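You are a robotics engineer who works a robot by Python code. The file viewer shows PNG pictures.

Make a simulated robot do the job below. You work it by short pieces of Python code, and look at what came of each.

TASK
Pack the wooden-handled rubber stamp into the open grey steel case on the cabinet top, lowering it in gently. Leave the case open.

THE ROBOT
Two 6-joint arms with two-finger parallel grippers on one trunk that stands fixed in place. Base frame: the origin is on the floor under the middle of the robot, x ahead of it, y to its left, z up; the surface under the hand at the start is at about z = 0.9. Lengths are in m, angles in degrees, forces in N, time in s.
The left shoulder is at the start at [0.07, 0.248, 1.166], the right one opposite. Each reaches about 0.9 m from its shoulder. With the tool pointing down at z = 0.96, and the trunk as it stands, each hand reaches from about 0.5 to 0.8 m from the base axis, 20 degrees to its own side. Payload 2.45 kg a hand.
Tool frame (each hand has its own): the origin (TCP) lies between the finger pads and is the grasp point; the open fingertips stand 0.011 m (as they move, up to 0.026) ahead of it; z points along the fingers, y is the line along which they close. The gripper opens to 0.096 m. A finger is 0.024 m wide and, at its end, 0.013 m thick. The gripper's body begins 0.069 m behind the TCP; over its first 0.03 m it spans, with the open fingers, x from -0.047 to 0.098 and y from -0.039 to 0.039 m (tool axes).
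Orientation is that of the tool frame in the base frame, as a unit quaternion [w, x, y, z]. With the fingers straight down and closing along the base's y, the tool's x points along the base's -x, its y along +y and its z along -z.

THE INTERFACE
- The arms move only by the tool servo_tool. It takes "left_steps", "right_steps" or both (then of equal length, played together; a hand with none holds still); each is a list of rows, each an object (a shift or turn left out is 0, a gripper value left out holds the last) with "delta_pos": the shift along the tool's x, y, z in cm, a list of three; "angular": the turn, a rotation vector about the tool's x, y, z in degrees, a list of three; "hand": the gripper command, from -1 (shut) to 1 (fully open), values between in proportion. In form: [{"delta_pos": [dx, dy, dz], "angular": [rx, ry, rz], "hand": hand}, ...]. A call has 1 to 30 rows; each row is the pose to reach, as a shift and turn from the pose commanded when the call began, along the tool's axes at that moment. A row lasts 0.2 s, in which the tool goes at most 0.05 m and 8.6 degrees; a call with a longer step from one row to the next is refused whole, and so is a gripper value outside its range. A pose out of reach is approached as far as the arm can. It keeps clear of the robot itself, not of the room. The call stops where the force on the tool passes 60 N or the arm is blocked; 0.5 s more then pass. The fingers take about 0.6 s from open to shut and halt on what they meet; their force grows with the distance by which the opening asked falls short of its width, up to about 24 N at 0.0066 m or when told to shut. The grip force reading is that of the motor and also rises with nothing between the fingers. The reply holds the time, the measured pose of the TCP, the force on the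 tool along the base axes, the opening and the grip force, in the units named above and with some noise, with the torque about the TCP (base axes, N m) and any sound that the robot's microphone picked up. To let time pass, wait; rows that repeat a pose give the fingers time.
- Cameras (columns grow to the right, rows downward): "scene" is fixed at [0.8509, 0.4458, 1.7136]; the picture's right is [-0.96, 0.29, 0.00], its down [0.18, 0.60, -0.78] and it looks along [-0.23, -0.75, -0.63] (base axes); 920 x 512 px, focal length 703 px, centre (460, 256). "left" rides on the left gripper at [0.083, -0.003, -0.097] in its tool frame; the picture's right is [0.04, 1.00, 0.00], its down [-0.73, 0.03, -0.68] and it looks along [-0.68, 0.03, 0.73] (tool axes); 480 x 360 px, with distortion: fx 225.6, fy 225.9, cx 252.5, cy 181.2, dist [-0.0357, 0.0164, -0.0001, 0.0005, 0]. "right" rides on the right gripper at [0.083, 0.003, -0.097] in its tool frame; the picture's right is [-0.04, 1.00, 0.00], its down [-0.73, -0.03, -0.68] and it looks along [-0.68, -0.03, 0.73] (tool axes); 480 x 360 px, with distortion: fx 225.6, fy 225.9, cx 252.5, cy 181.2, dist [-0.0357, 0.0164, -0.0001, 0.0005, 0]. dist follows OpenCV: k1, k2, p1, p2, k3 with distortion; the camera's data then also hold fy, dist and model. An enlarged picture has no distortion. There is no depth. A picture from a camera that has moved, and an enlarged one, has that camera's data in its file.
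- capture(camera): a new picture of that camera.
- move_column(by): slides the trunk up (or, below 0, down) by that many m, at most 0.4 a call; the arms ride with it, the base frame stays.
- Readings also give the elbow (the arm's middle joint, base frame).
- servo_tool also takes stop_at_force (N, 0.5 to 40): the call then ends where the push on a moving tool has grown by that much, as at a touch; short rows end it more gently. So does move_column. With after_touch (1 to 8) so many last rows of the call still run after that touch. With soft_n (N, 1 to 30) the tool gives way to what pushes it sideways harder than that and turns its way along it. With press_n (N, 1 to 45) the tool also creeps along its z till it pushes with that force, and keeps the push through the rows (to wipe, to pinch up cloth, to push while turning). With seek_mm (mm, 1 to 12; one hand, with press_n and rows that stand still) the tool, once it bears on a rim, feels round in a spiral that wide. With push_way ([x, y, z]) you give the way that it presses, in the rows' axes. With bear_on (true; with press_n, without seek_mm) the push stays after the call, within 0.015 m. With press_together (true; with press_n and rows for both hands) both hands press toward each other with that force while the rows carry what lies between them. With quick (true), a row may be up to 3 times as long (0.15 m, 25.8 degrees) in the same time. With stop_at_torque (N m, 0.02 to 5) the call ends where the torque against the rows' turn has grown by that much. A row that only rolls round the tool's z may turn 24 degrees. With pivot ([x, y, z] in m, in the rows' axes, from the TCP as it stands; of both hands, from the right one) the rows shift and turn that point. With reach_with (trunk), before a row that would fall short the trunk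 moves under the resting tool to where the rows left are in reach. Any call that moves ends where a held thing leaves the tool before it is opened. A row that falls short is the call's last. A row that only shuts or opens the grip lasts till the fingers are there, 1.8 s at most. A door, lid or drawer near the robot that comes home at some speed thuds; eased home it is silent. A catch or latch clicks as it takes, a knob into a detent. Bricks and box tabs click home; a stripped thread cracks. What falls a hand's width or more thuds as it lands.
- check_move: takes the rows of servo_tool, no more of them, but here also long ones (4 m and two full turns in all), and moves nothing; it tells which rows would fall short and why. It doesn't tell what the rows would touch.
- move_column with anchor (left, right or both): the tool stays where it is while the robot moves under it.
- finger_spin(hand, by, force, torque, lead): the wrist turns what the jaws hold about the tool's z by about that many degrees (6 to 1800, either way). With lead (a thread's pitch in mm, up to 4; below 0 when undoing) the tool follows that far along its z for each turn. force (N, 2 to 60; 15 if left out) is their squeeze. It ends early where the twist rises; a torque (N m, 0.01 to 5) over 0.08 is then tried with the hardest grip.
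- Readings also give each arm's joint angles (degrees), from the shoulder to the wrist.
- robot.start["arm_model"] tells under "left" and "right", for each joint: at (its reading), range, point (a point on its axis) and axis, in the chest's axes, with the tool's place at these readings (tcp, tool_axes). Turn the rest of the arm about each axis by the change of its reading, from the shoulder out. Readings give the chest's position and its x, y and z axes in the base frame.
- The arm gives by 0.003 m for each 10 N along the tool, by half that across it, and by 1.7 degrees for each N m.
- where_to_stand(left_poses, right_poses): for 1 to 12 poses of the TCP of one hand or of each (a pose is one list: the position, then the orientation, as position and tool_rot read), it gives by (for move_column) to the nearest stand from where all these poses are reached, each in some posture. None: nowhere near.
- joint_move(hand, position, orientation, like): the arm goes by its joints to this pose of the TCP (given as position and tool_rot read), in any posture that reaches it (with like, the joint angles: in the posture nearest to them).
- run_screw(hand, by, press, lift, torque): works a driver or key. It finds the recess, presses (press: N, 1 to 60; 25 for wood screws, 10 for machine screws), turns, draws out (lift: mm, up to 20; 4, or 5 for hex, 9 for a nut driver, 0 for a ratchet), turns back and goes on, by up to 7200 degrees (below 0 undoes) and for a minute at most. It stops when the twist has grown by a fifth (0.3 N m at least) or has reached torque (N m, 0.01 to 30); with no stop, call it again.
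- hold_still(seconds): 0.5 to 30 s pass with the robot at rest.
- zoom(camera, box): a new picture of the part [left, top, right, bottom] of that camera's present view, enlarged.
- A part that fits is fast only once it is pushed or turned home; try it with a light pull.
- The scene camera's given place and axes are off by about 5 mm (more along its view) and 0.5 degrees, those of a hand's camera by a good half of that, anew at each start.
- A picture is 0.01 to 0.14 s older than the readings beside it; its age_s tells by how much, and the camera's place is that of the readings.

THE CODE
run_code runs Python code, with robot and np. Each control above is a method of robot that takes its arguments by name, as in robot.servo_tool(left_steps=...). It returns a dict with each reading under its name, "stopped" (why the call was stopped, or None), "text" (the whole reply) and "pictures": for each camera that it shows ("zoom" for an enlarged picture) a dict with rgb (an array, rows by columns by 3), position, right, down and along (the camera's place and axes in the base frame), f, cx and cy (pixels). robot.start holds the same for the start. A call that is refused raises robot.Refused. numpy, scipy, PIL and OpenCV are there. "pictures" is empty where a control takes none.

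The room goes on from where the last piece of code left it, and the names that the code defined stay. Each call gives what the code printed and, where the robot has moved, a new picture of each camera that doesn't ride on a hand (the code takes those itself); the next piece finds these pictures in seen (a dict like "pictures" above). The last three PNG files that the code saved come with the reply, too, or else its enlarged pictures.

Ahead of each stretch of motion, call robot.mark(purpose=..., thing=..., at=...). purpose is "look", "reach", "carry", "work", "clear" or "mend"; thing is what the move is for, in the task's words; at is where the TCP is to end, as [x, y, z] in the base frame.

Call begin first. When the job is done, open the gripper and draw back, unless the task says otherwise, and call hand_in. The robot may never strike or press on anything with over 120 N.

Request:
begin()

```text
The code runs in /workdir/runs/start0.
clock: 0.0
left_position: [0.68, 0.2489, 1.1877]
left_tool_rot: [-0.001, 0.0, 1.0, 0.0]
left_contact_force: [0.3, -1.1, -0.7]
left_moment: [0.05, -0.03, -0.01]
left_width: 0.0961
left_grasp_force: 0.1
left_joint angles: [134.0, 0.0, 0.0, 51.0, 0.0, -82.9, 0.0]
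left_elbow: [0.3609, 0.2488, 1.4015]
right_position: [0.5647, -0.2483, 1.1886]
right_tool_rot: [-0.001, 0.0, 1.0, 0.0]
right_contact_force: [0.1, -0.1, 0.5]
right_moment: [-0.02, 0.01, -0.04]
right_width: 0.0961
right_grasp_force: 0.0
right_joint angles: [154.6, 0.0, 0.0, 87.6, 0.0, -66.7, 0.0]
right_elbow: [0.2603, -0.2474, 1.4922]
trunk travel left (down, up): [-0.65, 0.19]
chest position: [0.0055, 0.0001, 1.1667]
chest axes: [[1.0, 0.0, -0.0043], [0.0, 1.0, 0.0], [0.0043, 0.0, 1.0]]
at 0 s; pictures: scene
```

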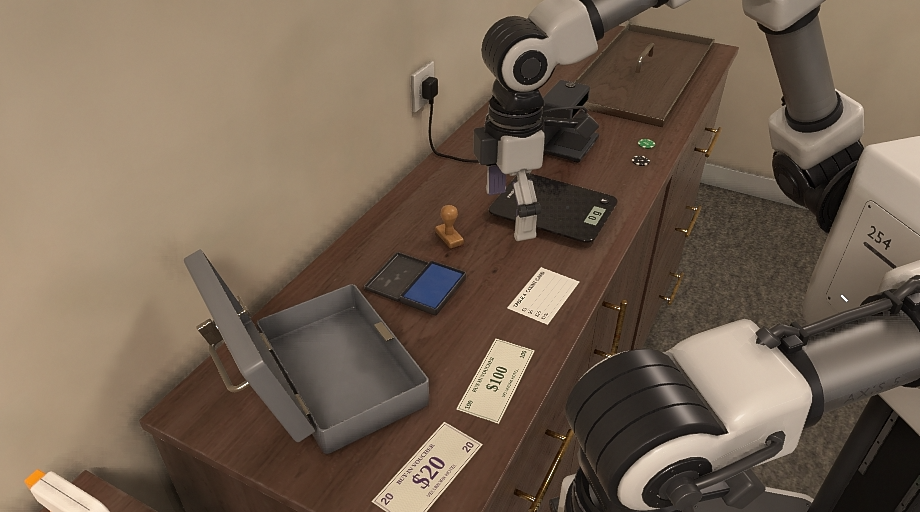

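```python
from PIL import Image
print(robot.start.keys())
print({k:v for k,v in robot.start['pictures']['scene'].items() if k!='rgb'})
z1=robot.zoom('scene',[400,180,500,270]); z2=robot.zoom('scene',[170,230,470,470])
Image.fromarray(z1['pictures']['zoom']['rgb']).save('a.png')
Image.fromarray(z2['pictures']['zoom']['rgb']).save('b.png')
L=robot.capture('left');R=robot.capture('right')
Image.fromarray(np.hstack([L['pictures']['left']['rgb'],R['pictures']['right']['rgb']])).resize((1920,720)).save('c.png')
print({k:v for k,v in z1['pictures']['zoom'].items() if k!='rgb'},z1['pictures']['zoom']['rgb'].shape)
print({k:v for k,v in R['pictures']['right'].items() if k!='rgb'})
print(robot.start['arm_model'])
```

```text
dict_keys(['stopped', 'text', 'clock', 'left_position', 'left_tool_rot', 'left_contact_force', 'left_moment', 'left_width', 'left_grasp_force', 'left_joint angles', 'left_elbow', 'right_position', 'right_tool_rot', 'right_contact_force', 'right_moment', 'right_width', 'right_grasp_force', 'right_joint angles', 'right_elbow', 'trunk travel left (down, up)', 'chest position', 'chest axes', 'pictures', 'arm_model'])
{'position': array([0.8509, 0.4458, 1.7136]), 'right': array([-0.9565,  0.2917,  0.    ]), 'down': array([ 0.1829,  0.5995, -0.7792]), 'along': array([-0.2273, -0.7453, -0.6268]), 'f': 703.4, 'cx': 460.0, 'cy': 256.0, 'age_s': 0.074}
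Traceback (most recent call last):
  File "code1", line 4, in <module>
    z1=robot.zoom('scene',[400,180,500,270]); z2=robot.zoom('scene',[170,230,470,470])
TypeError: Robot.__getattr__.<locals>.call() takes 0 positional arguments but 2 were given
at 0 s; pictures: none, as the robot has not moved
```

```python
z1=robot.zoom(camera='scene',box=[400,180,500,270]); z2=robot.zoom(camera='scene',box=[170,230,470,470])
Image.fromarray(z1['pictures']['zoom']['rgb']).save('a.png')
Image.fromarray(z2['pictures']['zoom']['rgb']).save('b.png')
L=robot.capture(camera='left');R=robot.capture(camera='right')
Image.fromarray(np.hstack([L['pictures']['left']['rgb'],R['pictures']['right']['rgb']])).resize((1920,720)).save('c.png')
for z in (z1,z2): print({k:v for k,v in z['pictures']['zoom'].items() if k!='rgb'},z['pictures']['zoom']['rgb'].shape)
print({k:v for k,v in R['pictures']['right'].items() if k!='rgb'})
print({k:v for k,v in L['pictures']['left'].items() if k!='rgb'})
print(robot.start['arm_model'])
```

```text
{'position': array([0.8509, 0.4458, 1.7136]), 'right': array([-0.9565,  0.2917,  0.    ]), 'down': array([ 0.1829,  0.5995, -0.7792]), 'along': array([-0.2273, -0.7453, -0.6268]), 'f': 4001.3, 'cx': 516.9, 'cy': 432.4, 'age_s': 0.074} (512, 920, 3)
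{'position': array([0.8509, 0.4458, 1.7136]), 'right': array([-0.9565,  0.2917,  0.    ]), 'down': array([ 0.1829,  0.5995, -0.7792]), 'along': array([-0.2273, -0.7453, -0.6268]), 'f': 1500.5, 'cx': 758.7, 'cy': 55.5, 'age_s': 0.074} (512, 920, 3)
{'position': array([ 0.483 , -0.2444,  1.287 ]), 'right': array([0.0401, 0.9992, 0.0013]), 'down': array([ 0.7334, -0.0303,  0.6791]), 'along': array([ 0.6786, -0.0264, -0.7341]), 'f': 225.6, 'cx': 252.5, 'cy': 181.2, 'fy': 225.9, 'dist': array([-0.0357,  0.0164, -0.0001,  0.0005,  0.    ]), 'model': 'radial', 'age_s': 0.04}
{'position': array([0.5972, 0.2442, 1.2859]), 'right': array([-0.0393,  0.9992, -0.001 ]), 'down': array([0.7351, 0.0295, 0.6773]), 'along': array([ 0.6768,  0.0259, -0.7357]), 'f': 225.6, 'cx': 252.5, 'cy': 181.2, 'fy': 225.9, 'dist': array([-0.0357,  0.0164, -0.0001,  0.0005,  0.    ]), 'model': 'radial', 'age_s': 0.018}
{'left': {'at': [134.01, 0.01, 0.0, 50.96, 0.0, -82.88, 0.0], 'range': [[-66.0, 170.0], [-23.0, 147.0], [0.0, 0.0], [2.0, 144.0], [-164.0, 164.0], [-115.0, 115.0], [-172.0, 172.0]], 'point': [[0.065, 0.1759, 0.0005], [0.065, 0.2482, 0.0005], [0.1458, 0.2483, 0.0792], [0.3558, 0.2483, 0.2406], [0.4583, 0.2483, 0.2598], [0.6685, 0.2483, 0.2351], [0.6689, 0.2483, 0.1801]], 'axis': [[0.0, -1.0, 0.0], [-0.6979, 0.0, 0.7162], [0.0, 0.0, 0.0], [-0.0001, 1.0, -0.0001], [-0.9932, -0.0001, 0.1166], [0.0001, -1.0, 0.0], [-0.0074, 0.0, 1.0]], 'slides': [False, False, False, False, False, False, False], 'tcp': [0.67, 0.2483, 0.0285], 'tool_axes': [[-1.0, -0.0001, -0.0074], [-0.0001, 1.0, 0.0], [0.0074, 0.0, -1.0]]}, 'right': {'at': [154.56, 0.01, 0.0, 87.64, -0.01, -66.74, 0.0], 'range': [[-66.0, 170.0], [-23.0, 147.0], [0.0, 0.0], [2.0, 144.0], [-164.0, 164.0], [-115.0, 115.0], [-172.0, 172.0]], 'point':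 [[0.065, -0.1759, 0.0005], [0.065, -0.2482, 0.0005], [0.113, -0.2482, 0.1025], [0.2531, -0.2482, 0.3274], [0.3569, -0.2482, 0.3173], [0.5519, -0.2482, 0.2351], [0.5523, -0.2482, 0.1802]], 'axis': [[0.0, -1.0, 0.0], [0.9048, 0.0, -0.4257], [0.0, 0.0, 0.0], [0.0, 1.0, 0.0001], [0.9216, 0.0, -0.3881], [0.0, -1.0, 0.0], [0.0075, 0.0, -1.0]], 'slides': [False, False, False, False, False, False, False], 'tcp': [0.5535, -0.2483, 0.0286], 'tool_axes': [[-1.0, 0.0, -0.0075], [0.0, 1.0, 0.0], [0.0075, 0.0, -1.0]]}}
at 0 s; pictures: a.png, b.png, c.png
```

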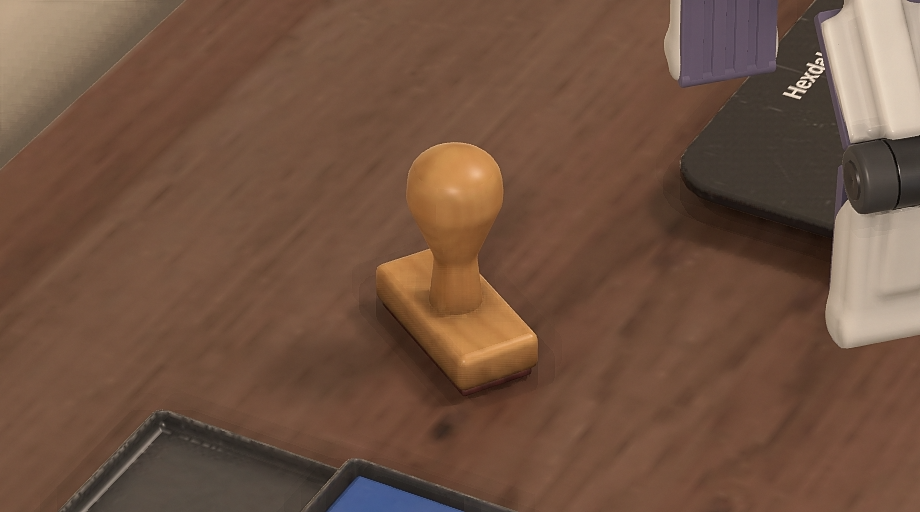

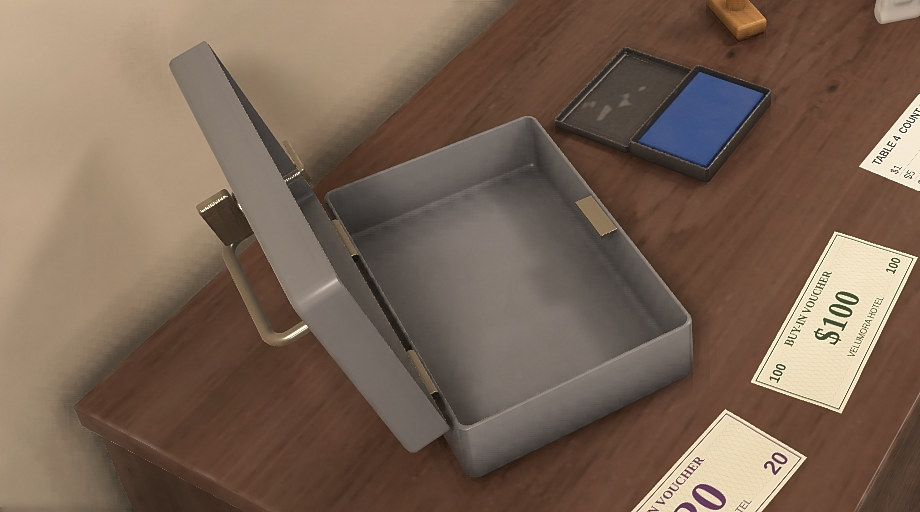

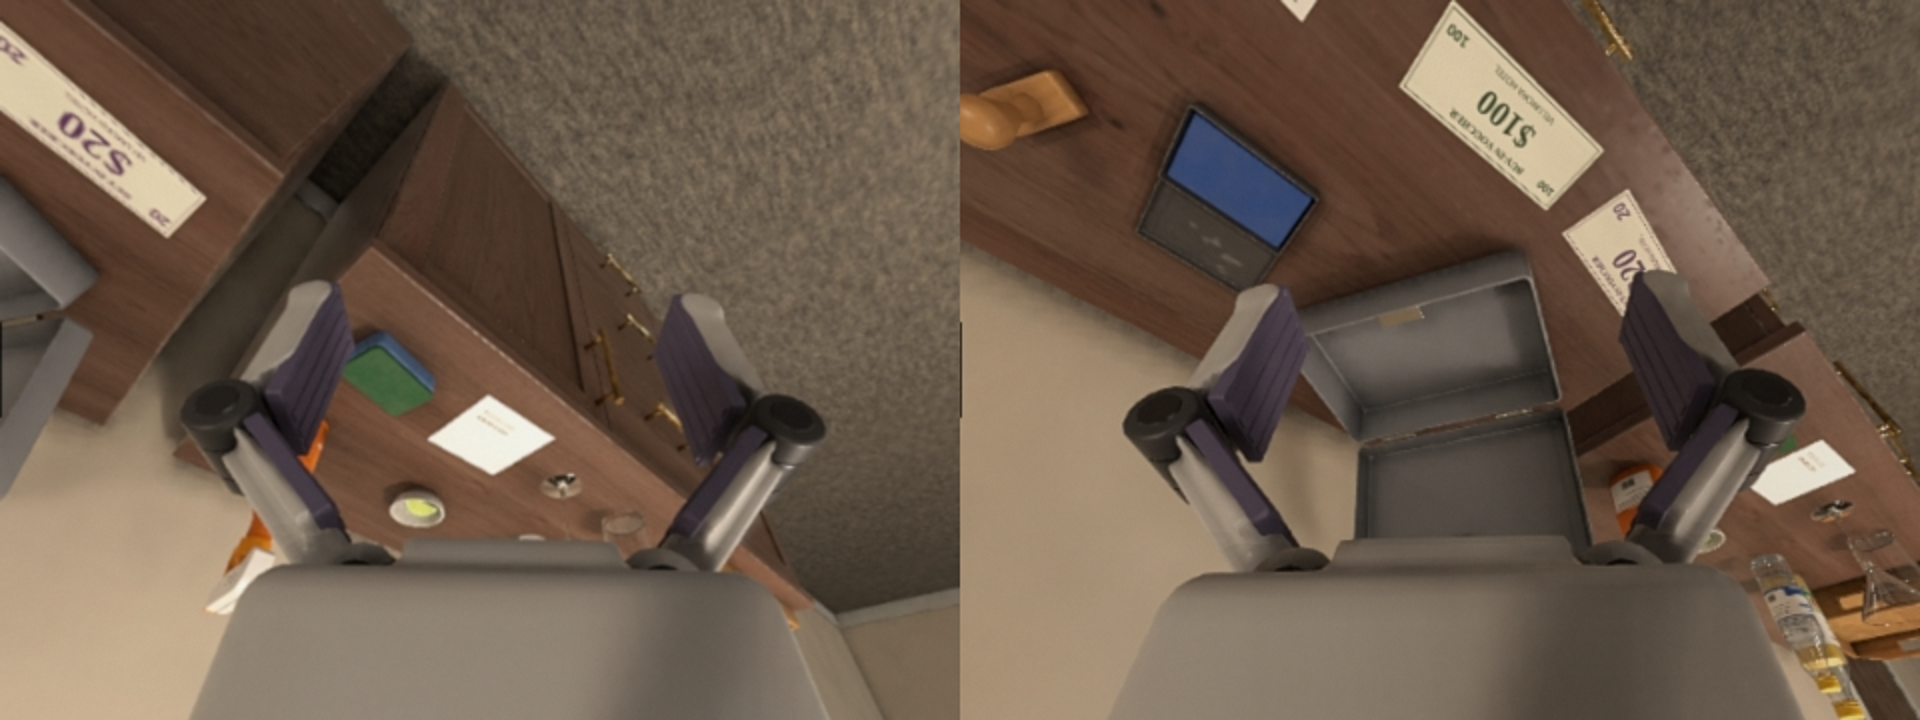

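```python
import cv2
from scipy.spatial.transform import Rotation as Rot
np.set_printoptions(precision=4,suppress=True)
def ray(p,u,v):
    if 'dist' in p and p.get('dist') is not None:
        K=np.array([[p['f'],0,p['cx']],[0,p['fy'],p['cy']],[0,0,1]])
        x,y=cv2.undistortPoints(np.array([[[u,v]]],float),K,np.array(p['dist']))[0,0]
    else: x,y=(u-p['cx'])/p['f'],(v-p['cy'])/p['f']
    d=x*p['right']+y*p['down']+p['along']
    return np.array(p['position']),d/np.linalg.norm(d)
def onz(p,u,v,z):
    o,d=ray(p,u,v); return o+d*(z-o[2])/d[2]
def tri(*rs):
    A=np.zeros((3,3));b=np.zeros(3)
    for o,d in rs:
        M=np.eye(3)-np.outer(d,d);A+=M;b+=M@o
    x=np.linalg.solve(A,b)
    return x,[round(float(np.linalg.norm(np.cross(x-o,d))),4) for o,d in rs]
def proj(p,X):
    d=np.array(X)-p['position'];c=np.array([d@p['right'],d@p['down'],d@p['along']])
    x,y=c[:2]/c[2]
    if 'dist' in p:
        r2=x*x+y*y;k=1+p['dist'][0]*r2+p['dist'][1]*r2*r2
        return np.array([p['cx']+p['f']*x*k,p['cy']+p['fy']*y*k])
    return np.array([p['cx']+p['f']*x,p['cy']+p['f']*y])
S=robot.start['pictures']['scene'];Z1=z1['pictures']['zoom'];Z2=z2['pictures']['zoom'];R0=R['pictures']['right'];L0=L['pictures']['left']
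rz1=robot.zoom(camera='right',box=[0,0,200,150])['pictures']['zoom']
rz2=robot.zoom(camera='right',box=[150,100,330,235])['pictures']['zoom']
rz3=robot.zoom(camera='right',box=[150,0,350,150])['pictures']['zoom']
for n,p in zip('abc',(rz1,rz2,rz3)):
    Image.fromarray(p['rgb']).save(n+'.png');print({k:v for k,v in p.items() if k!='rgb'},p['rgb'].shape)
```

```text
{'position': array([ 0.483 , -0.2444,  1.287 ]), 'right': array([0.0401, 0.9992, 0.0013]), 'down': array([ 0.7334, -0.0303,  0.6791]), 'along': array([ 0.6786, -0.0264, -0.7341]), 'f': 527.2, 'cx': 602.2, 'cy': 431.4, 'age_s': 0.04} (358, 480, 3)
{'position': array([ 0.483 , -0.2444,  1.287 ]), 'right': array([0.0401, 0.9992, 0.0013]), 'down': array([ 0.7334, -0.0303,  0.6791]), 'along': array([ 0.6786, -0.0264, -0.7341]), 'f': 593.7, 'cx': 273.5, 'cy': 215.6, 'age_s': 0.04} (358, 480, 3)
{'position': array([ 0.483 , -0.2444,  1.287 ]), 'right': array([0.0401, 0.9992, 0.0013]), 'down': array([ 0.7334, -0.0303,  0.6791]), 'along': array([ 0.6786, -0.0264, -0.7341]), 'f': 527.5, 'cx': 246.1, 'cy': 431.3, 'age_s': 0.04} (358, 480, 3)
at 0 s; pictures: a.png, b.png, c.png
```

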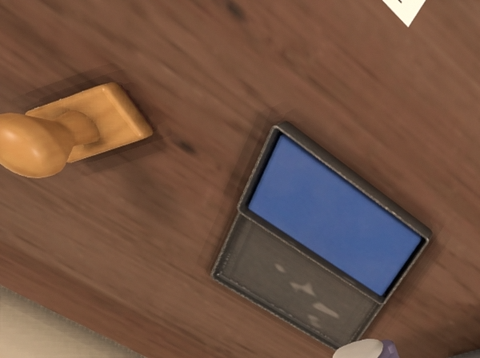

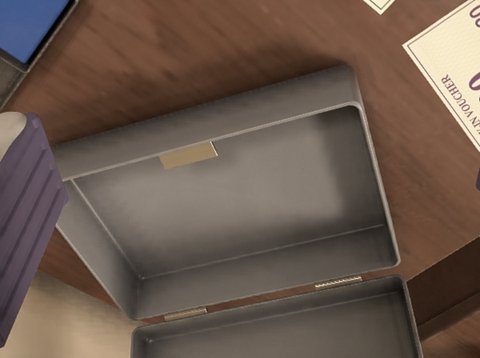

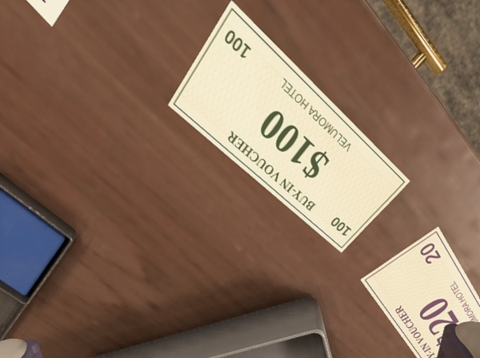

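```python
for a,b in [((751,381),(342,251)),((835,232),(168,104)),((917,256),(232,1)),((841,412),(409,181))]:
    print('voucher',tri(ray(Z2,*a),ray(rz3,*b)))
print('case rim front-left',tri(ray(Z2,690,320),ray(rz2,360,103)))
print('case rim back-left',tri(ray(Z2,462,428),ray(rz2,399,264)))
print('case rim back-right',tri(ray(Z2,328,192),ray(rz2,133,320)))
print('latch',tri(ray(Z2,596,216),ray(rz2,189,155)))
print('knot',tri(ray(Z1,442,430),ray(rz1,186,148)))
print('knob',tri(ray(Z1,455,187),ray(rz1,28,145)))
print('base top corner',tri(ray(Z1,460,360),ray(rz1,143,134)),tri(ray(Z1,535,334),ray(rz1,110,87)))
print('pad',tri(ray(Z2,626,48),ray(rz1,211,276)),tri(ray(Z2,771,90),ray(rz1,275,126)))
```

```text
voucher (array([ 0.661 , -0.1806,  0.9009]), [0.0045, 0.0045])
voucher (array([ 0.5595, -0.299 ,  0.8993]), [0.0042, 0.0042])
voucher (array([ 0.5105, -0.255 ,  0.9034]), [0.0044, 0.0044])
voucher (array([ 0.6115, -0.1383,  0.9022]), [0.004, 0.004])
case rim front-left (array([ 0.6976, -0.1987,  0.9544]), [0.0046, 0.0046])
case rim back-left (array([ 0.8552, -0.1566,  0.9531]), [0.004, 0.004])
case rim back-right (array([ 0.9191, -0.3926,  0.9542]), [0.0033, 0.0033])
latch (array([ 0.7373, -0.3165,  0.95  ]), [0.0036, 0.0036])
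knot (array([ 0.5755, -0.5335,  0.8935]), [0.0032, 0.0032])
knob (array([ 0.5566, -0.5817,  0.9529]), [0.0038, 0.0038])
base top corner (array([ 0.564 , -0.548 ,  0.9075]), [0.0047, 0.0047]) (array([ 0.5377, -0.5489,  0.9116]), [0.005, 0.005])
pad (array([ 0.6631, -0.5601,  0.9013]), [0.0024, 0.0024]) (array([ 0.5619, -0.457 ,  0.9115]), [0.0037, 0.0037])
at 0 s; pictures: none, as the robot has not moved
```

```python
for n,uv in dict(backL=(141,422),backR=(400,172),far=(738,47),front=(560,385),scale1=(489,208),scale2=(592,243),scale3=(617,203)).items(): print(n,onz(S,*uv,0.9))
for n,uv in dict(nl=(460,360),nr=(535,334),fl=(378,268)).items(): print(n,onz(Z1,*uv,0.915))
for uv in [(143,134),(110,87),(28,111)]: print('R',onz(rz1,*uv,0.915))
print('knobR',onz(rz1,28,145,0.955))
for uv in [(360,103),(399,264),(133,320)]: print('rimR',onz(rz2,*uv,0.954))
for uv in [(690,320),(462,428),(328,192),(530,116)]: print('rimS',onz(Z2,*uv,0.954))
def qdown(yaw,tilt=0):
    r=Rot.from_euler('z',yaw,degrees=True)*Rot.from_euler('y',180-tilt,degrees=True)
    x,y,z,w=r.as_quat();return [w,x,y,z]
def toR(q): return Rot.from_quat([q[1],q[2],q[3],q[0]])
def row(p0,q0,p,q,hand=None):
    R0_=toR(q0)
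    d=dict(delta_pos=(R0_.inv().apply(np.array(p)-np.array(p0))*100).tolist(),angular=np.degrees((R0_.inv()*toR(q)).as_rotvec()).tolist())
    if hand is not None:d['hand']=hand
    return d
p0=robot.start['right_position'];q0=robot.start['right_tool_rot']
for tgt in ([0.77,-0.30],[0.79,-0.30],[0.81,-0.295]):
  for yaw in (0,15):
    rows=[row(p0,q0,[0.556,-0.575,1.06],qdown(-10)),row(p0,q0,[0.556,-0.575,0.955],qdown(-10)),row(p0,q0,[0.556,-0.575,1.05],qdown(-10)),row(p0,q0,tgt+[1.05],qdown(yaw)),row(p0,q0,tgt+[0.955],qdown(yaw))]
    print(tgt,yaw,robot.check_move(right_steps=rows)['text'])
```

```text
backL [ 1.1014 -0.293   0.9   ]
backR [ 0.5955 -0.8373  0.9   ]
far [-0.5069 -1.2176  0.9   ]
front [ 0.5024 -0.182   0.9   ]
scale1 [ 0.4549 -0.6523  0.9   ]
scale2 [ 0.306  -0.4864  0.9   ]
scale3 [ 0.1999 -0.593   0.9   ]
nl [ 0.5681 -0.5452  0.915 ]
nr [ 0.5406 -0.5514  0.915 ]
fl [ 0.5802 -0.6016  0.915 ]
R [ 0.5595 -0.537   0.915 ]
R [ 0.5341 -0.5408  0.915 ]
R [ 0.5443 -0.5996  0.915 ]
knobR [ 0.5541 -0.5745  0.955 ]
rimR [ 0.6935 -0.1962  0.954 ]
rimR [ 0.8496 -0.1549  0.954 ]
rimR [ 0.9151 -0.3896  0.954 ]
rimS [ 0.7005 -0.2033  0.954 ]
rimS [ 0.8576 -0.16    0.954 ]
rimS [ 0.9205 -0.3974  0.954 ]
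rimS [ 0.7653 -0.4377  0.954 ]
[0.77, -0.3] 0 right hand would fall short: row 4, 5 (row 4: the arm is stretched; short by 0.027 m and 1.0 degrees; no clear posture reaches the last pose from here; it does with the tool turned by [21.0, -21.0, 0.0] degrees about the base axes; with reach_with the robot looks for a place from which the rows are in reach)
[0.77, -0.3] 15 right hand would fall short: row 4, 5 (row 4: the arm is stretched; short by 0.027 m and 2.0 degrees; no clear posture reaches the last pose from here; it does with the tool turned by [8.0, -29.0, 0.0] degrees about the base axes; with reach_with the robot looks for a place from which the rows are in reach)
[0.79, -0.3] 0 right hand would fall short: row 4, 5 (row 4: the arm is stretched; short by 0.061 m and 1.0 degrees; no clear posture reaches the last pose from here; it does with the tool turned by [0.0, -30.0, 0.0] degrees about the base axes; with reach_with the robot looks for a place from which the rows are in reach)
[0.79, -0.3] 15 right hand would fall short: row 4, 5 (row 4: the arm is stretched; short by 0.062 m and 4.0 degrees; no clear posture reaches the last pose from here; it does with the tool turned by [8.0, -29.0, 0.0] degrees about the base axes; with reach_with the robot looks for a place from which the rows are in reach)
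[0.81, -0.295] 0 right hand would fall short: row 4, 5 (row 4: the arm is stretched; short by 0.093 m and 2.0 degrees; no clear posture reaches the last pose from here; it does with the tool turned by [0.0, -30.0, 0.0] degrees about the base axes; with reach_with the robot looks for a place from which the rows are in reach)
[0.81, -0.295] 15 right hand would fall short: row 4, 5 (row 4: the arm is stretched; short by 0.093 m and 6.0 degrees; no clear posture reaches the last pose from here; with reach_with the robot looks for a place from which the rows are in reach)
at 0 s; pictures: scene
```

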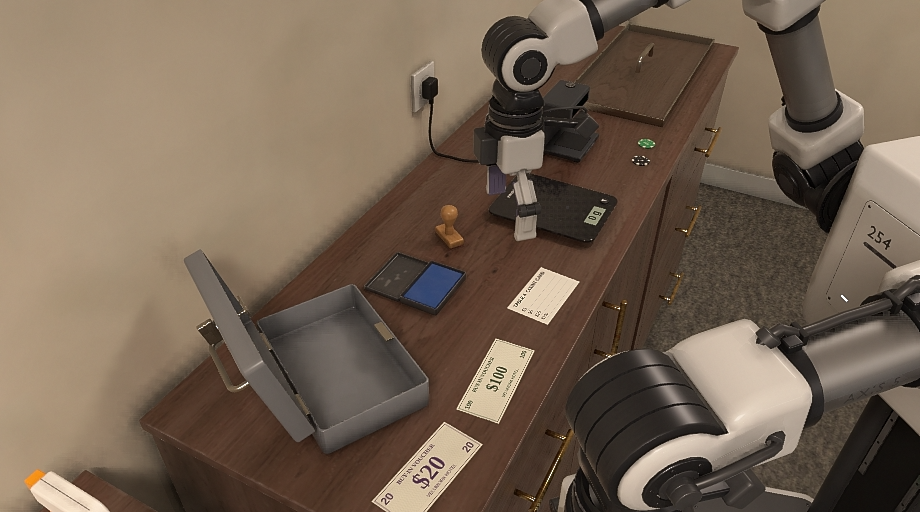

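```python
for tilt in (15,20,24):
  for tgt in ([0.785,-0.30],[0.80,-0.297]):
    qa=qdown(5,tilt);qb=qdown(9,tilt)
    rows=[row(p0,q0,[0.53,-0.577,1.03],qa),row(p0,q0,[0.556,-0.575,0.955],qa),row(p0,q0,[0.556,-0.575,1.04],qa),row(p0,q0,tgt+[1.04],qb),row(p0,q0,tgt+[0.955],qb)]
    print(tilt,tgt,robot.check_move(right_steps=rows)['text'])
print(toR(qdown(5,20)).as_matrix())
```

```text
15 [0.785, -0.3] every row is in reach
15 [0.8, -0.297] every row is in reach
20 [0.785, -0.3] every row is in reach
20 [0.8, -0.297] every row is in reach
24 [0.785, -0.3] every row is in reach
24 [0.8, -0.297] every row is in reach
[[-0.9361 -0.0872  0.3407]
 [-0.0819  0.9962  0.0298]
 [-0.342   0.     -0.9397]]
at 0 s; pictures: scene
```

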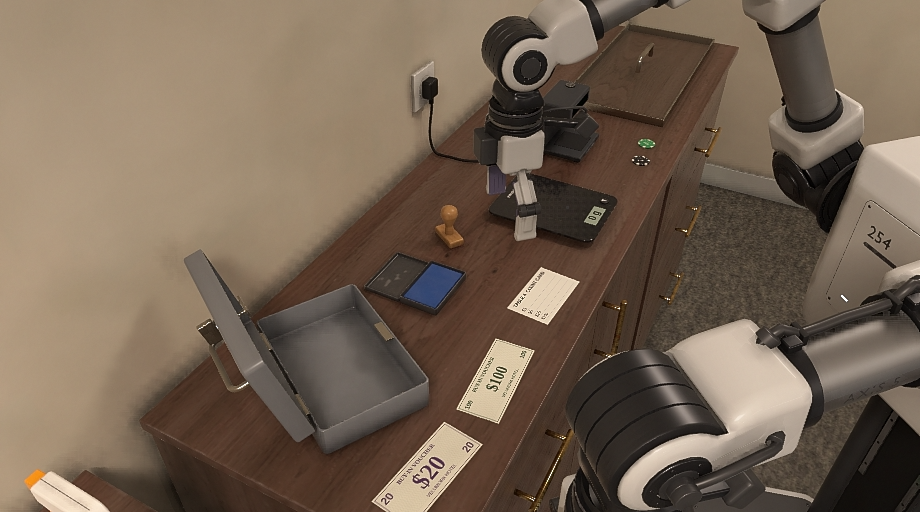

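```python
from scipy.interpolate import CubicSpline, PchipInterpolator
from scipy.spatial.transform import Slerp
cmd=dict(p=np.array(p0),q=list(q0),h=1.0)
def plan(pts,q,n,hand=None):
    P=np.vstack([cmd['p']]+[np.array(x,float) for x in pts])
    s=np.r_[0,np.cumsum(np.linalg.norm(np.diff(P,axis=0),axis=1))];s/=s[-1]
    f=PchipInterpolator(s,P) if len(P)>2 else (lambda u:P[0]+(P[1]-P[0])*u)
    sl=Slerp([0,1],Rot.concatenate([toR(cmd['q']),toR(q)]))
    rows=[]
    for i in range(1,n+1):
        t=i/n;u=0.5*t+0.5*(3*t*t-2*t**3) if False else (3*t*t-2*t**3)
        x,y,z,w=sl(min(u,1)).as_quat()
        rows.append(row(cmd['p'],cmd['q'],f(u),[w,x,y,z],None if hand is None else float(cmd['h']+(hand-cmd['h'])*u)))
    return rows
def go(pts,q,n,hand=None,**kw):
    r=robot.servo_tool(right_steps=plan(pts,q,n,hand),**kw)
    if r['stopped']: cmd['p']=np.array(r['right_position']);cmd['q']=list(r['right_tool_rot'])
    else: cmd['p']=np.array(pts[-1],float);cmd['q']=list(q)
    if hand is not None: cmd['h']=hand
    print(r['text']);return r
qa=qdown(5,18);za=toR(qa).apply([0,0,1])
knob=np.array([0.555,-0.577,0.954])
pre=knob-0.075*za
robot.mark(purpose='reach',thing='wooden-handled rubber stamp',at=knob.tolist())
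r=go([pre],qa,13,hand=0.35)
R1=robot.capture(camera='right')['pictures']['right']
Image.fromarray(R1['rgb']).resize((960,720),Image.LANCZOS).save('a.png')
c=proj(R1,knob);print(c)
rz4=robot.zoom(camera='right',box=[int(c[0]-80),int(c[1]-80),int(c[0]+80),int(c[1]+40)])['pictures']['zoom']
Image.fromarray(rz4['rgb']).resize((960,716),Image.LANCZOS).save('b.png');print(rz4['rgb'].shape)
```

```text
clock: 4.1
left_position: [0.681, 0.2473, 1.1878]
left_tool_rot: [-0.001, 0.0, 1.0, 0.001]
left_contact_force: [0.7, 0.0, 0.0]
left_moment: [-0.01, 0.01, 0.02]
left_width: 0.0961
left_grasp_force: 0.0
left_joint angles: [133.9, 0.1, 0.0, 50.8, 0.0, -83.0, -0.1]
left_elbow: [0.3591, 0.2505, 1.4038]
right_position: [0.5305, -0.5793, 1.027]
right_tool_rot: [0.158, -0.046, 0.986, 0.009]
right_contact_force: [-0.3, -0.1, -0.2]
right_moment: [0.03, 0.0, 0.0]
right_width: 0.0644
right_grasp_force: 0.2
right_joint angles: [159.1, 59.7, 0.0, 93.4, -60.0, -49.0, -2.5]
right_elbow: [0.1683, -0.5739, 1.3322]
right joints allow a turn about the tool's z of: [170.0, -170.0]
trunk travel left (down, up): [-0.65, 0.19]
chest position: [0.0043, -0.0006, 1.1644]
chest axes: [[1.0, 0.0, -0.0037], [0.0, 1.0, 0.0017], [0.0037, -0.0017, 1.0]]
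[251.5045 113.3723]
(358, 480, 3)
at 4 s; pictures: scene, a.png, b.png
```

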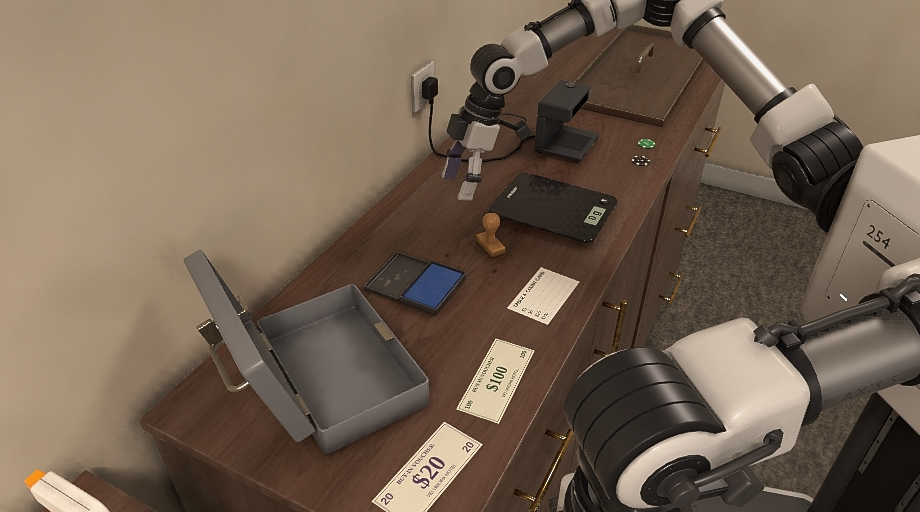

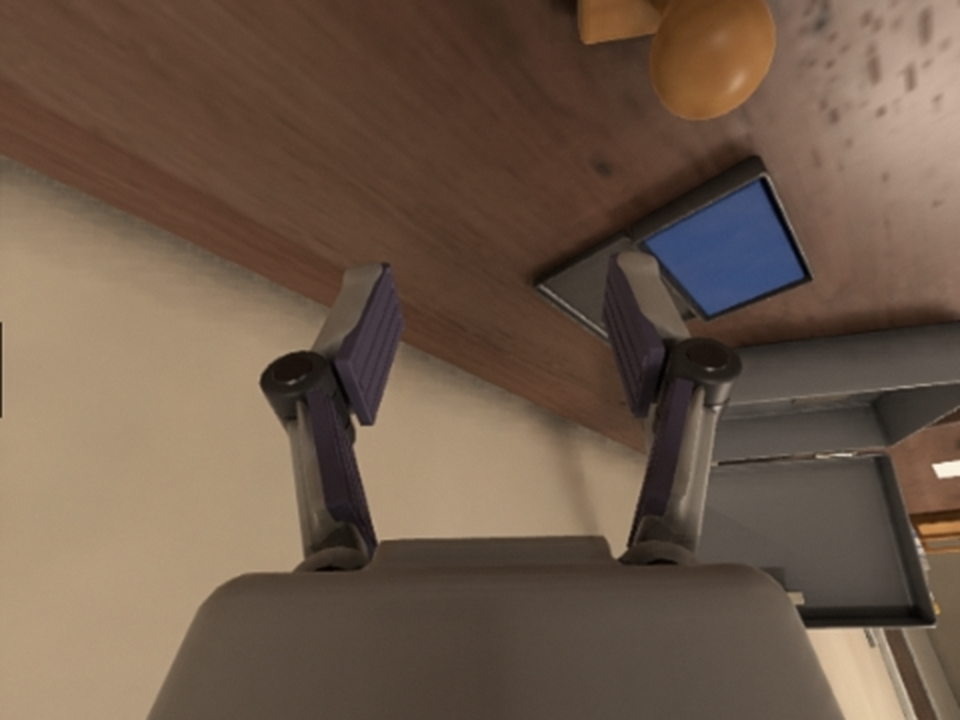

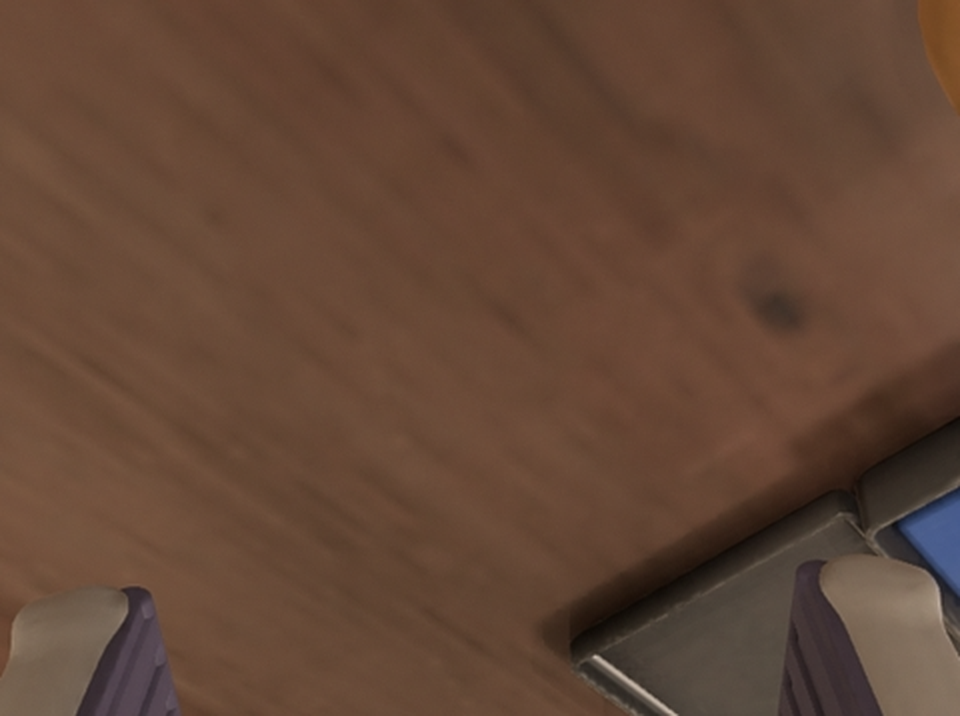

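```python
Z3=robot.zoom(camera='scene',box=[440,190,540,280])['pictures']['zoom']
Image.fromarray(Z3['rgb']).save('a.png')
rz5=robot.zoom(camera='right',box=[270,0,430,120])['pictures']['zoom']
Image.fromarray(rz5['rgb']).resize((960,716),Image.LANCZOS).save('b.png');print(rz5['rgb'].shape)
Z4=robot.zoom(camera='scene',box=[170,230,470,470])['pictures']['zoom']
Image.fromarray(Z4['rgb']).save('c.png')
```

```text
(358, 480, 3)
at 4 s; pictures: a.png, b.png, c.png
```

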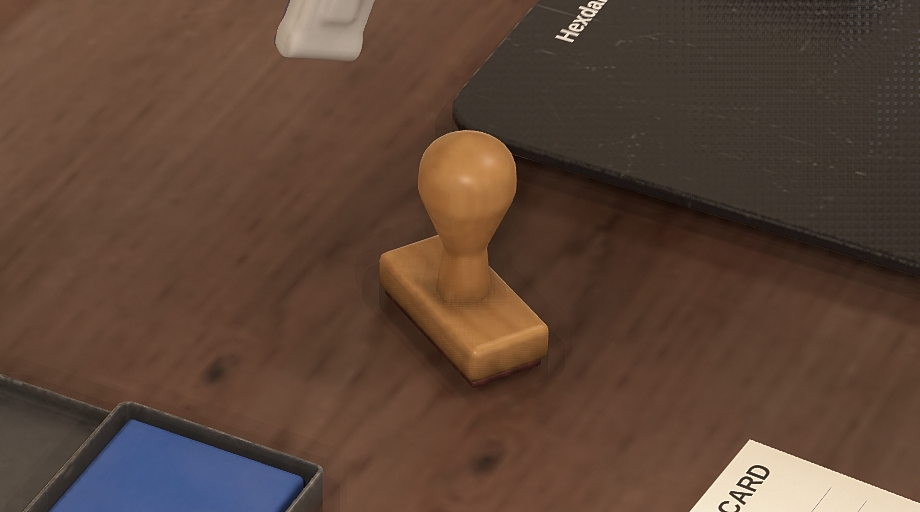

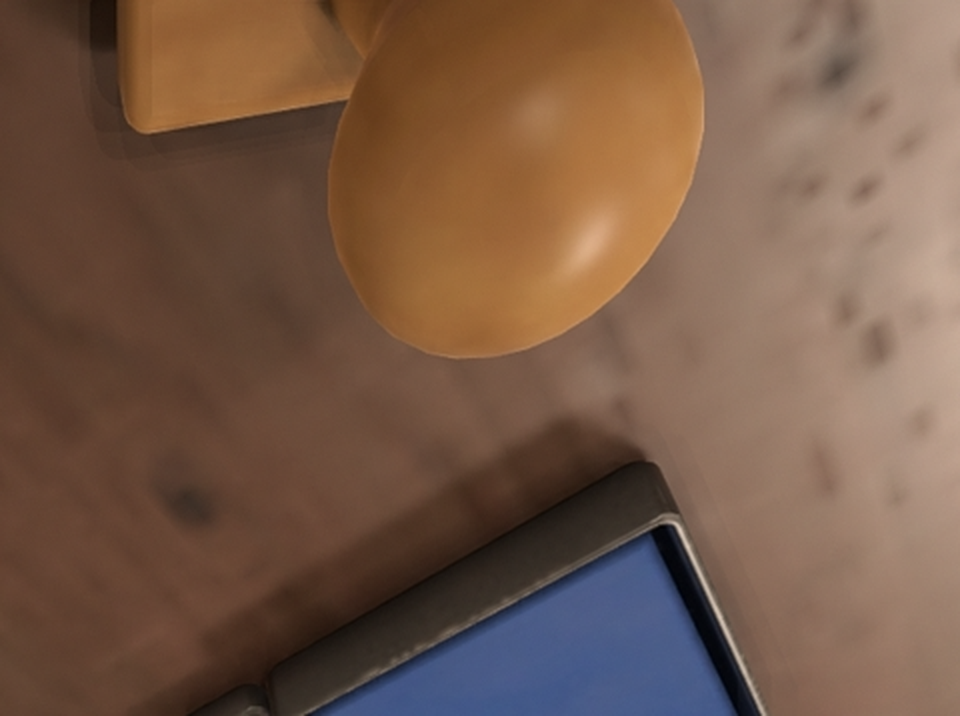

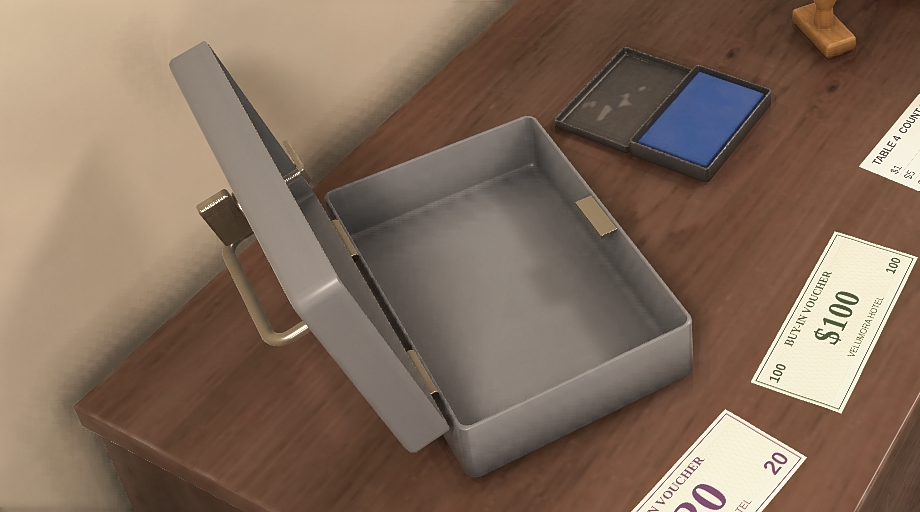

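```python
pts=[(330,190),(345,275),(400,338),(465,358),(560,333),(640,265),(690,175),(703,100),(345,110),(685,25)]
D=np.array([ray(rz5,u/2,v/2)[1] for u,v in pts])
a=np.linalg.lstsq(D,np.ones(len(D)),rcond=None)[0];ang=np.arccos(1/np.linalg.norm(a));a/=np.linalg.norm(a)
o=rz5['position']
k,res=tri((o,a),ray(Z3,467,178));print(k,res,'radius',np.linalg.norm(k-o)*np.sin(ang),'scene radius',49/Z3['f']*np.linalg.norm(k-Z3['position']))
for z in (0.95,0.955,0.96): print(z,o+a*(z-o[2])/a[2],onz(Z3,467,178,z)-onz(Z1,455,189,z))
print('knot',tri(ray(rz5,186/2,503/2),ray(rz1,186,148)),tri(ray(rz5,186/2,503/2),ray(Z3,218,370)))
print('pad',tri(ray(rz5,675/2,515/2),ray(rz1,275,126)),tri(ray(rz5,675/2,515/2),ray(Z3,321,466)))
for uv in [(476,349),(547,323),(381,256)]: print(onz(Z3,*uv,0.915))
print(onz(rz5,135/2,130/2,0.915),onz(rz5,345/2,100/2,0.915))
```

```text
[ 0.4891 -0.5259  0.9599] [0.006, 0.006] radius 0.015822453870928652 scene radius 0.015697626366117465
0.95 [ 0.4881 -0.5191  0.95  ] [-0.0671  0.0473  0.    ]
0.955 [ 0.4857 -0.5214  0.955 ] [-0.0667  0.047   0.    ]
0.96 [ 0.4834 -0.5237  0.96  ] [-0.0663  0.0467  0.    ]
knot (array([ 0.5707, -0.5261,  0.8969]), [0.0022, 0.0022]) (array([ 0.5731, -0.5281,  0.8979]), [0.0055, 0.0055])
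pad (array([ 0.5569, -0.4514,  0.9136]), [0.002, 0.002]) (array([ 0.5602, -0.4538,  0.9146]), [0.0062, 0.0062])
[ 0.5    -0.4993  0.915 ]
[ 0.4736 -0.5054  0.915 ]
[ 0.5139 -0.5552  0.915 ]
[ 0.5028 -0.55    0.915 ] [ 0.4984 -0.5254  0.915 ]
at 4 s; pictures: none, as the robot has not moved
```

```python
knob=np.array([0.486,-0.523,0.955])
pre=knob-0.055*za
robot.mark(purpose='reach',thing='wooden-handled rubber stamp',at=knob.tolist())
r=go([pre+np.array([0.012,-0.016,0.013]),pre],qa,6)
R2=robot.capture(camera='right')['pictures']['right']
Image.fromarray(R2['rgb']).resize((960,720),Image.LANCZOS).save('a.png')
c=proj(R2,knob);print(c)
rz6=robot.zoom(camera='right',box=[int(c[0]-80),int(c[1]-80),int(c[0]+80),int(c[1]+40)])['pictures']['zoom']
Image.fromarray(rz6['rgb']).resize((960,716),Image.LANCZOS).save('b.png');print(proj(rz6,knob)*2)
```

```text
clock: 5.5
left_position: [0.6812, 0.2474, 1.1877]
left_tool_rot: [-0.001, 0.0, 1.0, 0.001]
left_contact_force: [-0.1, -0.1, 0.4]
left_moment: [-0.01, 0.01, -0.03]
left_width: 0.0961
left_grasp_force: 0.1
left_joint angles: [133.8, 0.1, 0.0, 50.7, 0.0, -83.0, -0.1]
left_elbow: [0.3628, 0.2487, 1.403]
right_position: [0.4905, -0.549, 1.0225]
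right_tool_rot: [0.157, -0.044, 0.987, 0.009]
right_contact_force: [0.6, -1.1, 0.7]
right_moment: [-0.01, 0.02, -0.02]
right_width: 0.0644
right_grasp_force: 0.0
right_joint angles: [171.0, 70.2, 0.0, 105.2, -76.6, -58.2, 10.9]
right_elbow: [0.1198, -0.6001, 1.2856]
right hand out of reach, approached as far as the arm can: row 4 (row 4: joint 1 at its end (1 is at the shoulder); short by 0.016 m and 0.0 degrees)
right joints allow a turn about the tool's z of: [160.0, -180.0]
trunk travel left (down, up): [-0.65, 0.19]
chest position: [0.0042, -0.0006, 1.1644]
chest axes: [[1.0, 0.0, -0.0036], [0.0, 1.0, 0.0017], [0.0036, -0.0017, 1.0]]
[289.7219  85.8015]
[481.865  485.6247]
at 6 s; pictures: scene, a.png, b.png
```

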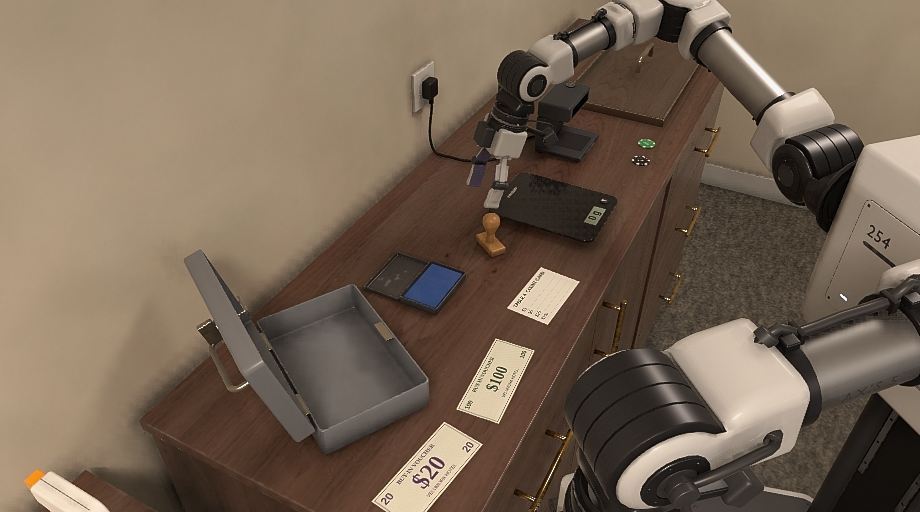

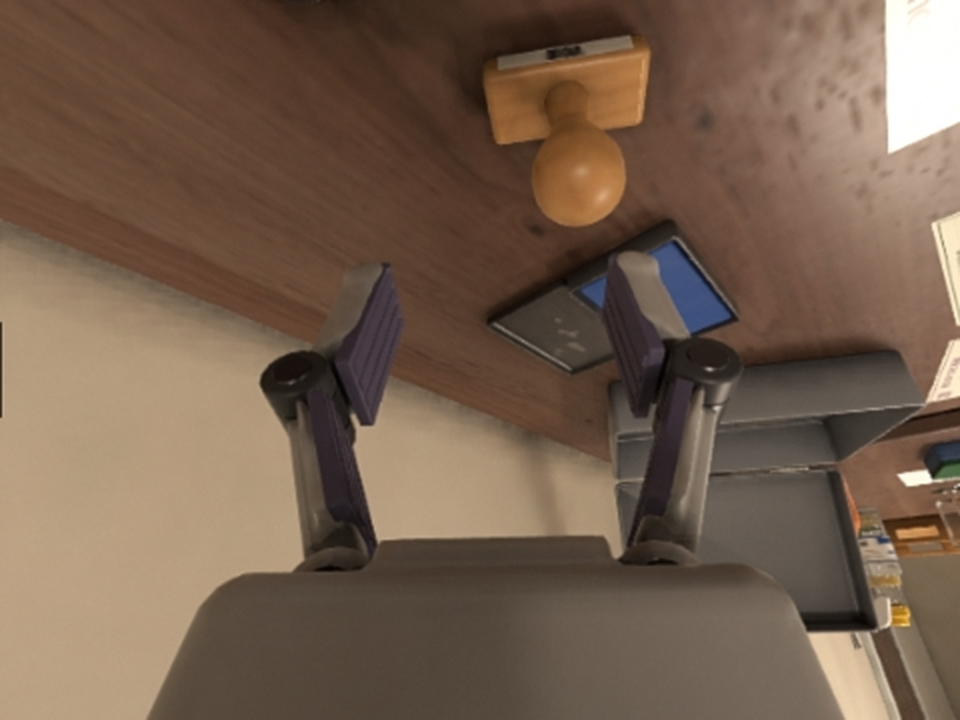

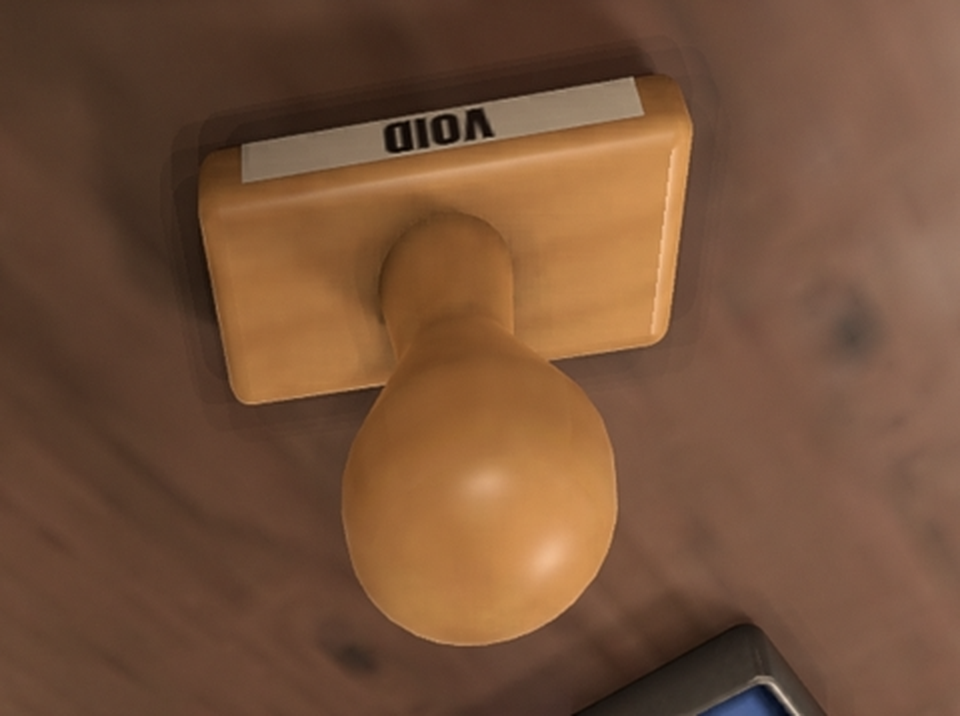

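```python
print(r['stopped'])
cmd['p']=np.array(r['right_position']);cmd['q']=list(r['right_tool_rot'])
pts=[(342,500),(355,570),(400,625),(470,646),(550,622),(600,568),(618,495),(606,430),(352,445)]
D=np.array([ray(rz6,u/2,v/2)[1] for u,v in pts])
a2=np.linalg.lstsq(D,np.ones(len(D)),rcond=None)[0];ang2=np.arccos(1/np.linalg.norm(a2));a2/=np.linalg.norm(a2)
o2=rz6['position']
k2,res=tri((o,a),(o2,a2));print(k2,res,np.linalg.norm(k2-o2)*np.sin(ang2), o2+a2*0.0157/np.sin(ang2))
print('base corner',tri(ray(rz5,135/2,130/2),ray(rz6,240/2,402/2)))
print('knot',tri(ray(rz5,186/2,503/2),ray(rz6,354/2,656/2)))
for uv in [(205,215),(690,130),(664,340),(240,402)]: print(onz(rz6,uv[0]/2,uv[1]/2,0.915))
for yaw in (5,-10,-25):
  for tilt in (18,15,12):
    q=qdown(yaw,tilt)
    rows=[row(cmd['p'],cmd['q'],p,q) for p in ([0.487,-0.524,1.005],[0.486,-0.523,0.98],[0.486,-0.523,0.954],[0.49,-0.52,1.0],[0.53,-0.49,1.04])]
    print(yaw,tilt,robot.check_move(right_steps=rows)['text'])
```

```text
None
[ 0.4818 -0.5252  0.9636] [0.0001, 0.0001] 0.015374624037218678 [ 0.4839 -0.5245  0.961 ]
base corner (array([ 0.5002, -0.551 ,  0.9206]), [0.0, 0.0])
knot (array([ 0.5638, -0.5271,  0.9031]), [0.0003, 0.0003])
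[ 0.4783 -0.5563  0.915 ]
[ 0.4657 -0.4977  0.915 ]
[ 0.4922 -0.4924  0.915 ]
[ 0.5041 -0.5508  0.915 ]
5 18 every row is in reach
5 15 every row is in reach
5 12 every row is in reach
-10 18 every row is in reach
-10 15 every row is in reach
-10 12 every row is in reach
-25 18 every row is in reach
-25 15 every row is in reach
-25 12 every row is in reach
at 6 s; pictures: scene
```

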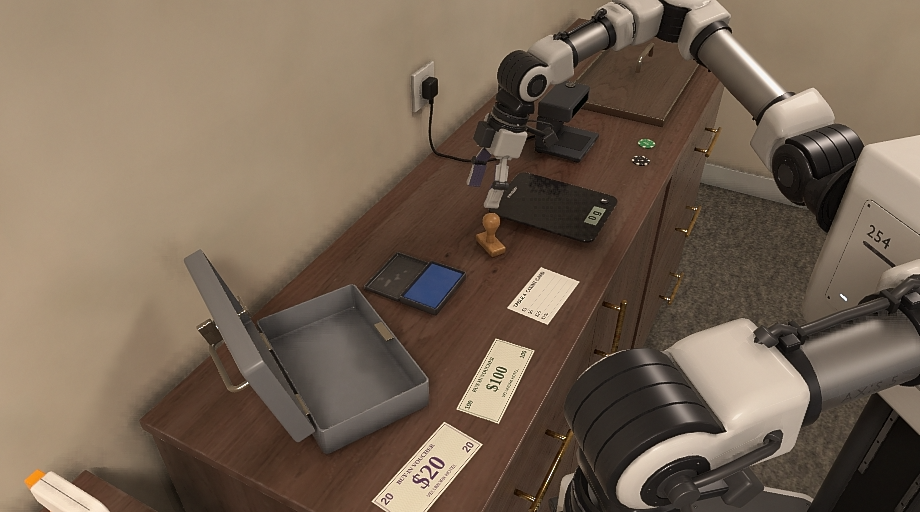

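```python
qa=qdown(5,16)
grasp=np.array([0.4845,-0.5243,0.957])
way=[[0.4865,-0.529,1.007],[0.485,-0.5243,0.985],grasp]
rows=plan(way,qa,8)
chk=robot.check_move(right_steps=rows)['text'];print(chk)
if 'every row' in chk:
    robot.mark(purpose='reach',thing='wooden-handled rubber stamp',at=grasp.tolist())
    r=go(way,qa,8)
    R3=robot.capture(camera='right')['pictures']['right']
    Image.fromarray(R3['rgb']).resize((960,720),Image.LANCZOS).save('a.png')
    Z5=robot.zoom(camera='scene',box=[440,180,540,270])['pictures']['zoom']
    Image.fromarray(Z5['rgb']).save('b.png')
```

```text
every row is in reach
clock: 7.5
left_position: [0.6811, 0.2473, 1.1877]
left_tool_rot: [-0.001, 0.0, 1.0, 0.001]
left_contact_force: [0.0, 0.4, 0.1]
left_moment: [0.01, -0.01, 0.0]
left_width: 0.0961
left_grasp_force: 0.1
left_joint angles: [133.8, 0.1, 0.0, 50.7, 0.0, -83.0, -0.1]
left_elbow: [0.3628, 0.2487, 1.403]
right_position: [0.4839, -0.5252, 0.9559]
right_tool_rot: [0.137, -0.041, 0.99, 0.006]
right_contact_force: [0.5, 0.2, -0.2]
right_moment: [0.0, 0.0, 0.0]
right_width: 0.0644
right_grasp_force: 0.0
right_joint angles: [160.3, 68.2, 0.0, 109.3, -81.6, -48.9, 18.4]
right_elbow: [0.1461, -0.5961, 1.2875]
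right joints allow a turn about the tool's z of: [150.0, -190.0]
trunk travel left (down, up): [-0.65, 0.19]
chest position: [0.0042, -0.0006, 1.1644]
chest axes: [[1.0, 0.0, -0.0037], [0.0, 1.0, 0.0016], [0.0037, -0.0016, 1.0]]
at 7 s; pictures: scene, a.png, b.png
```

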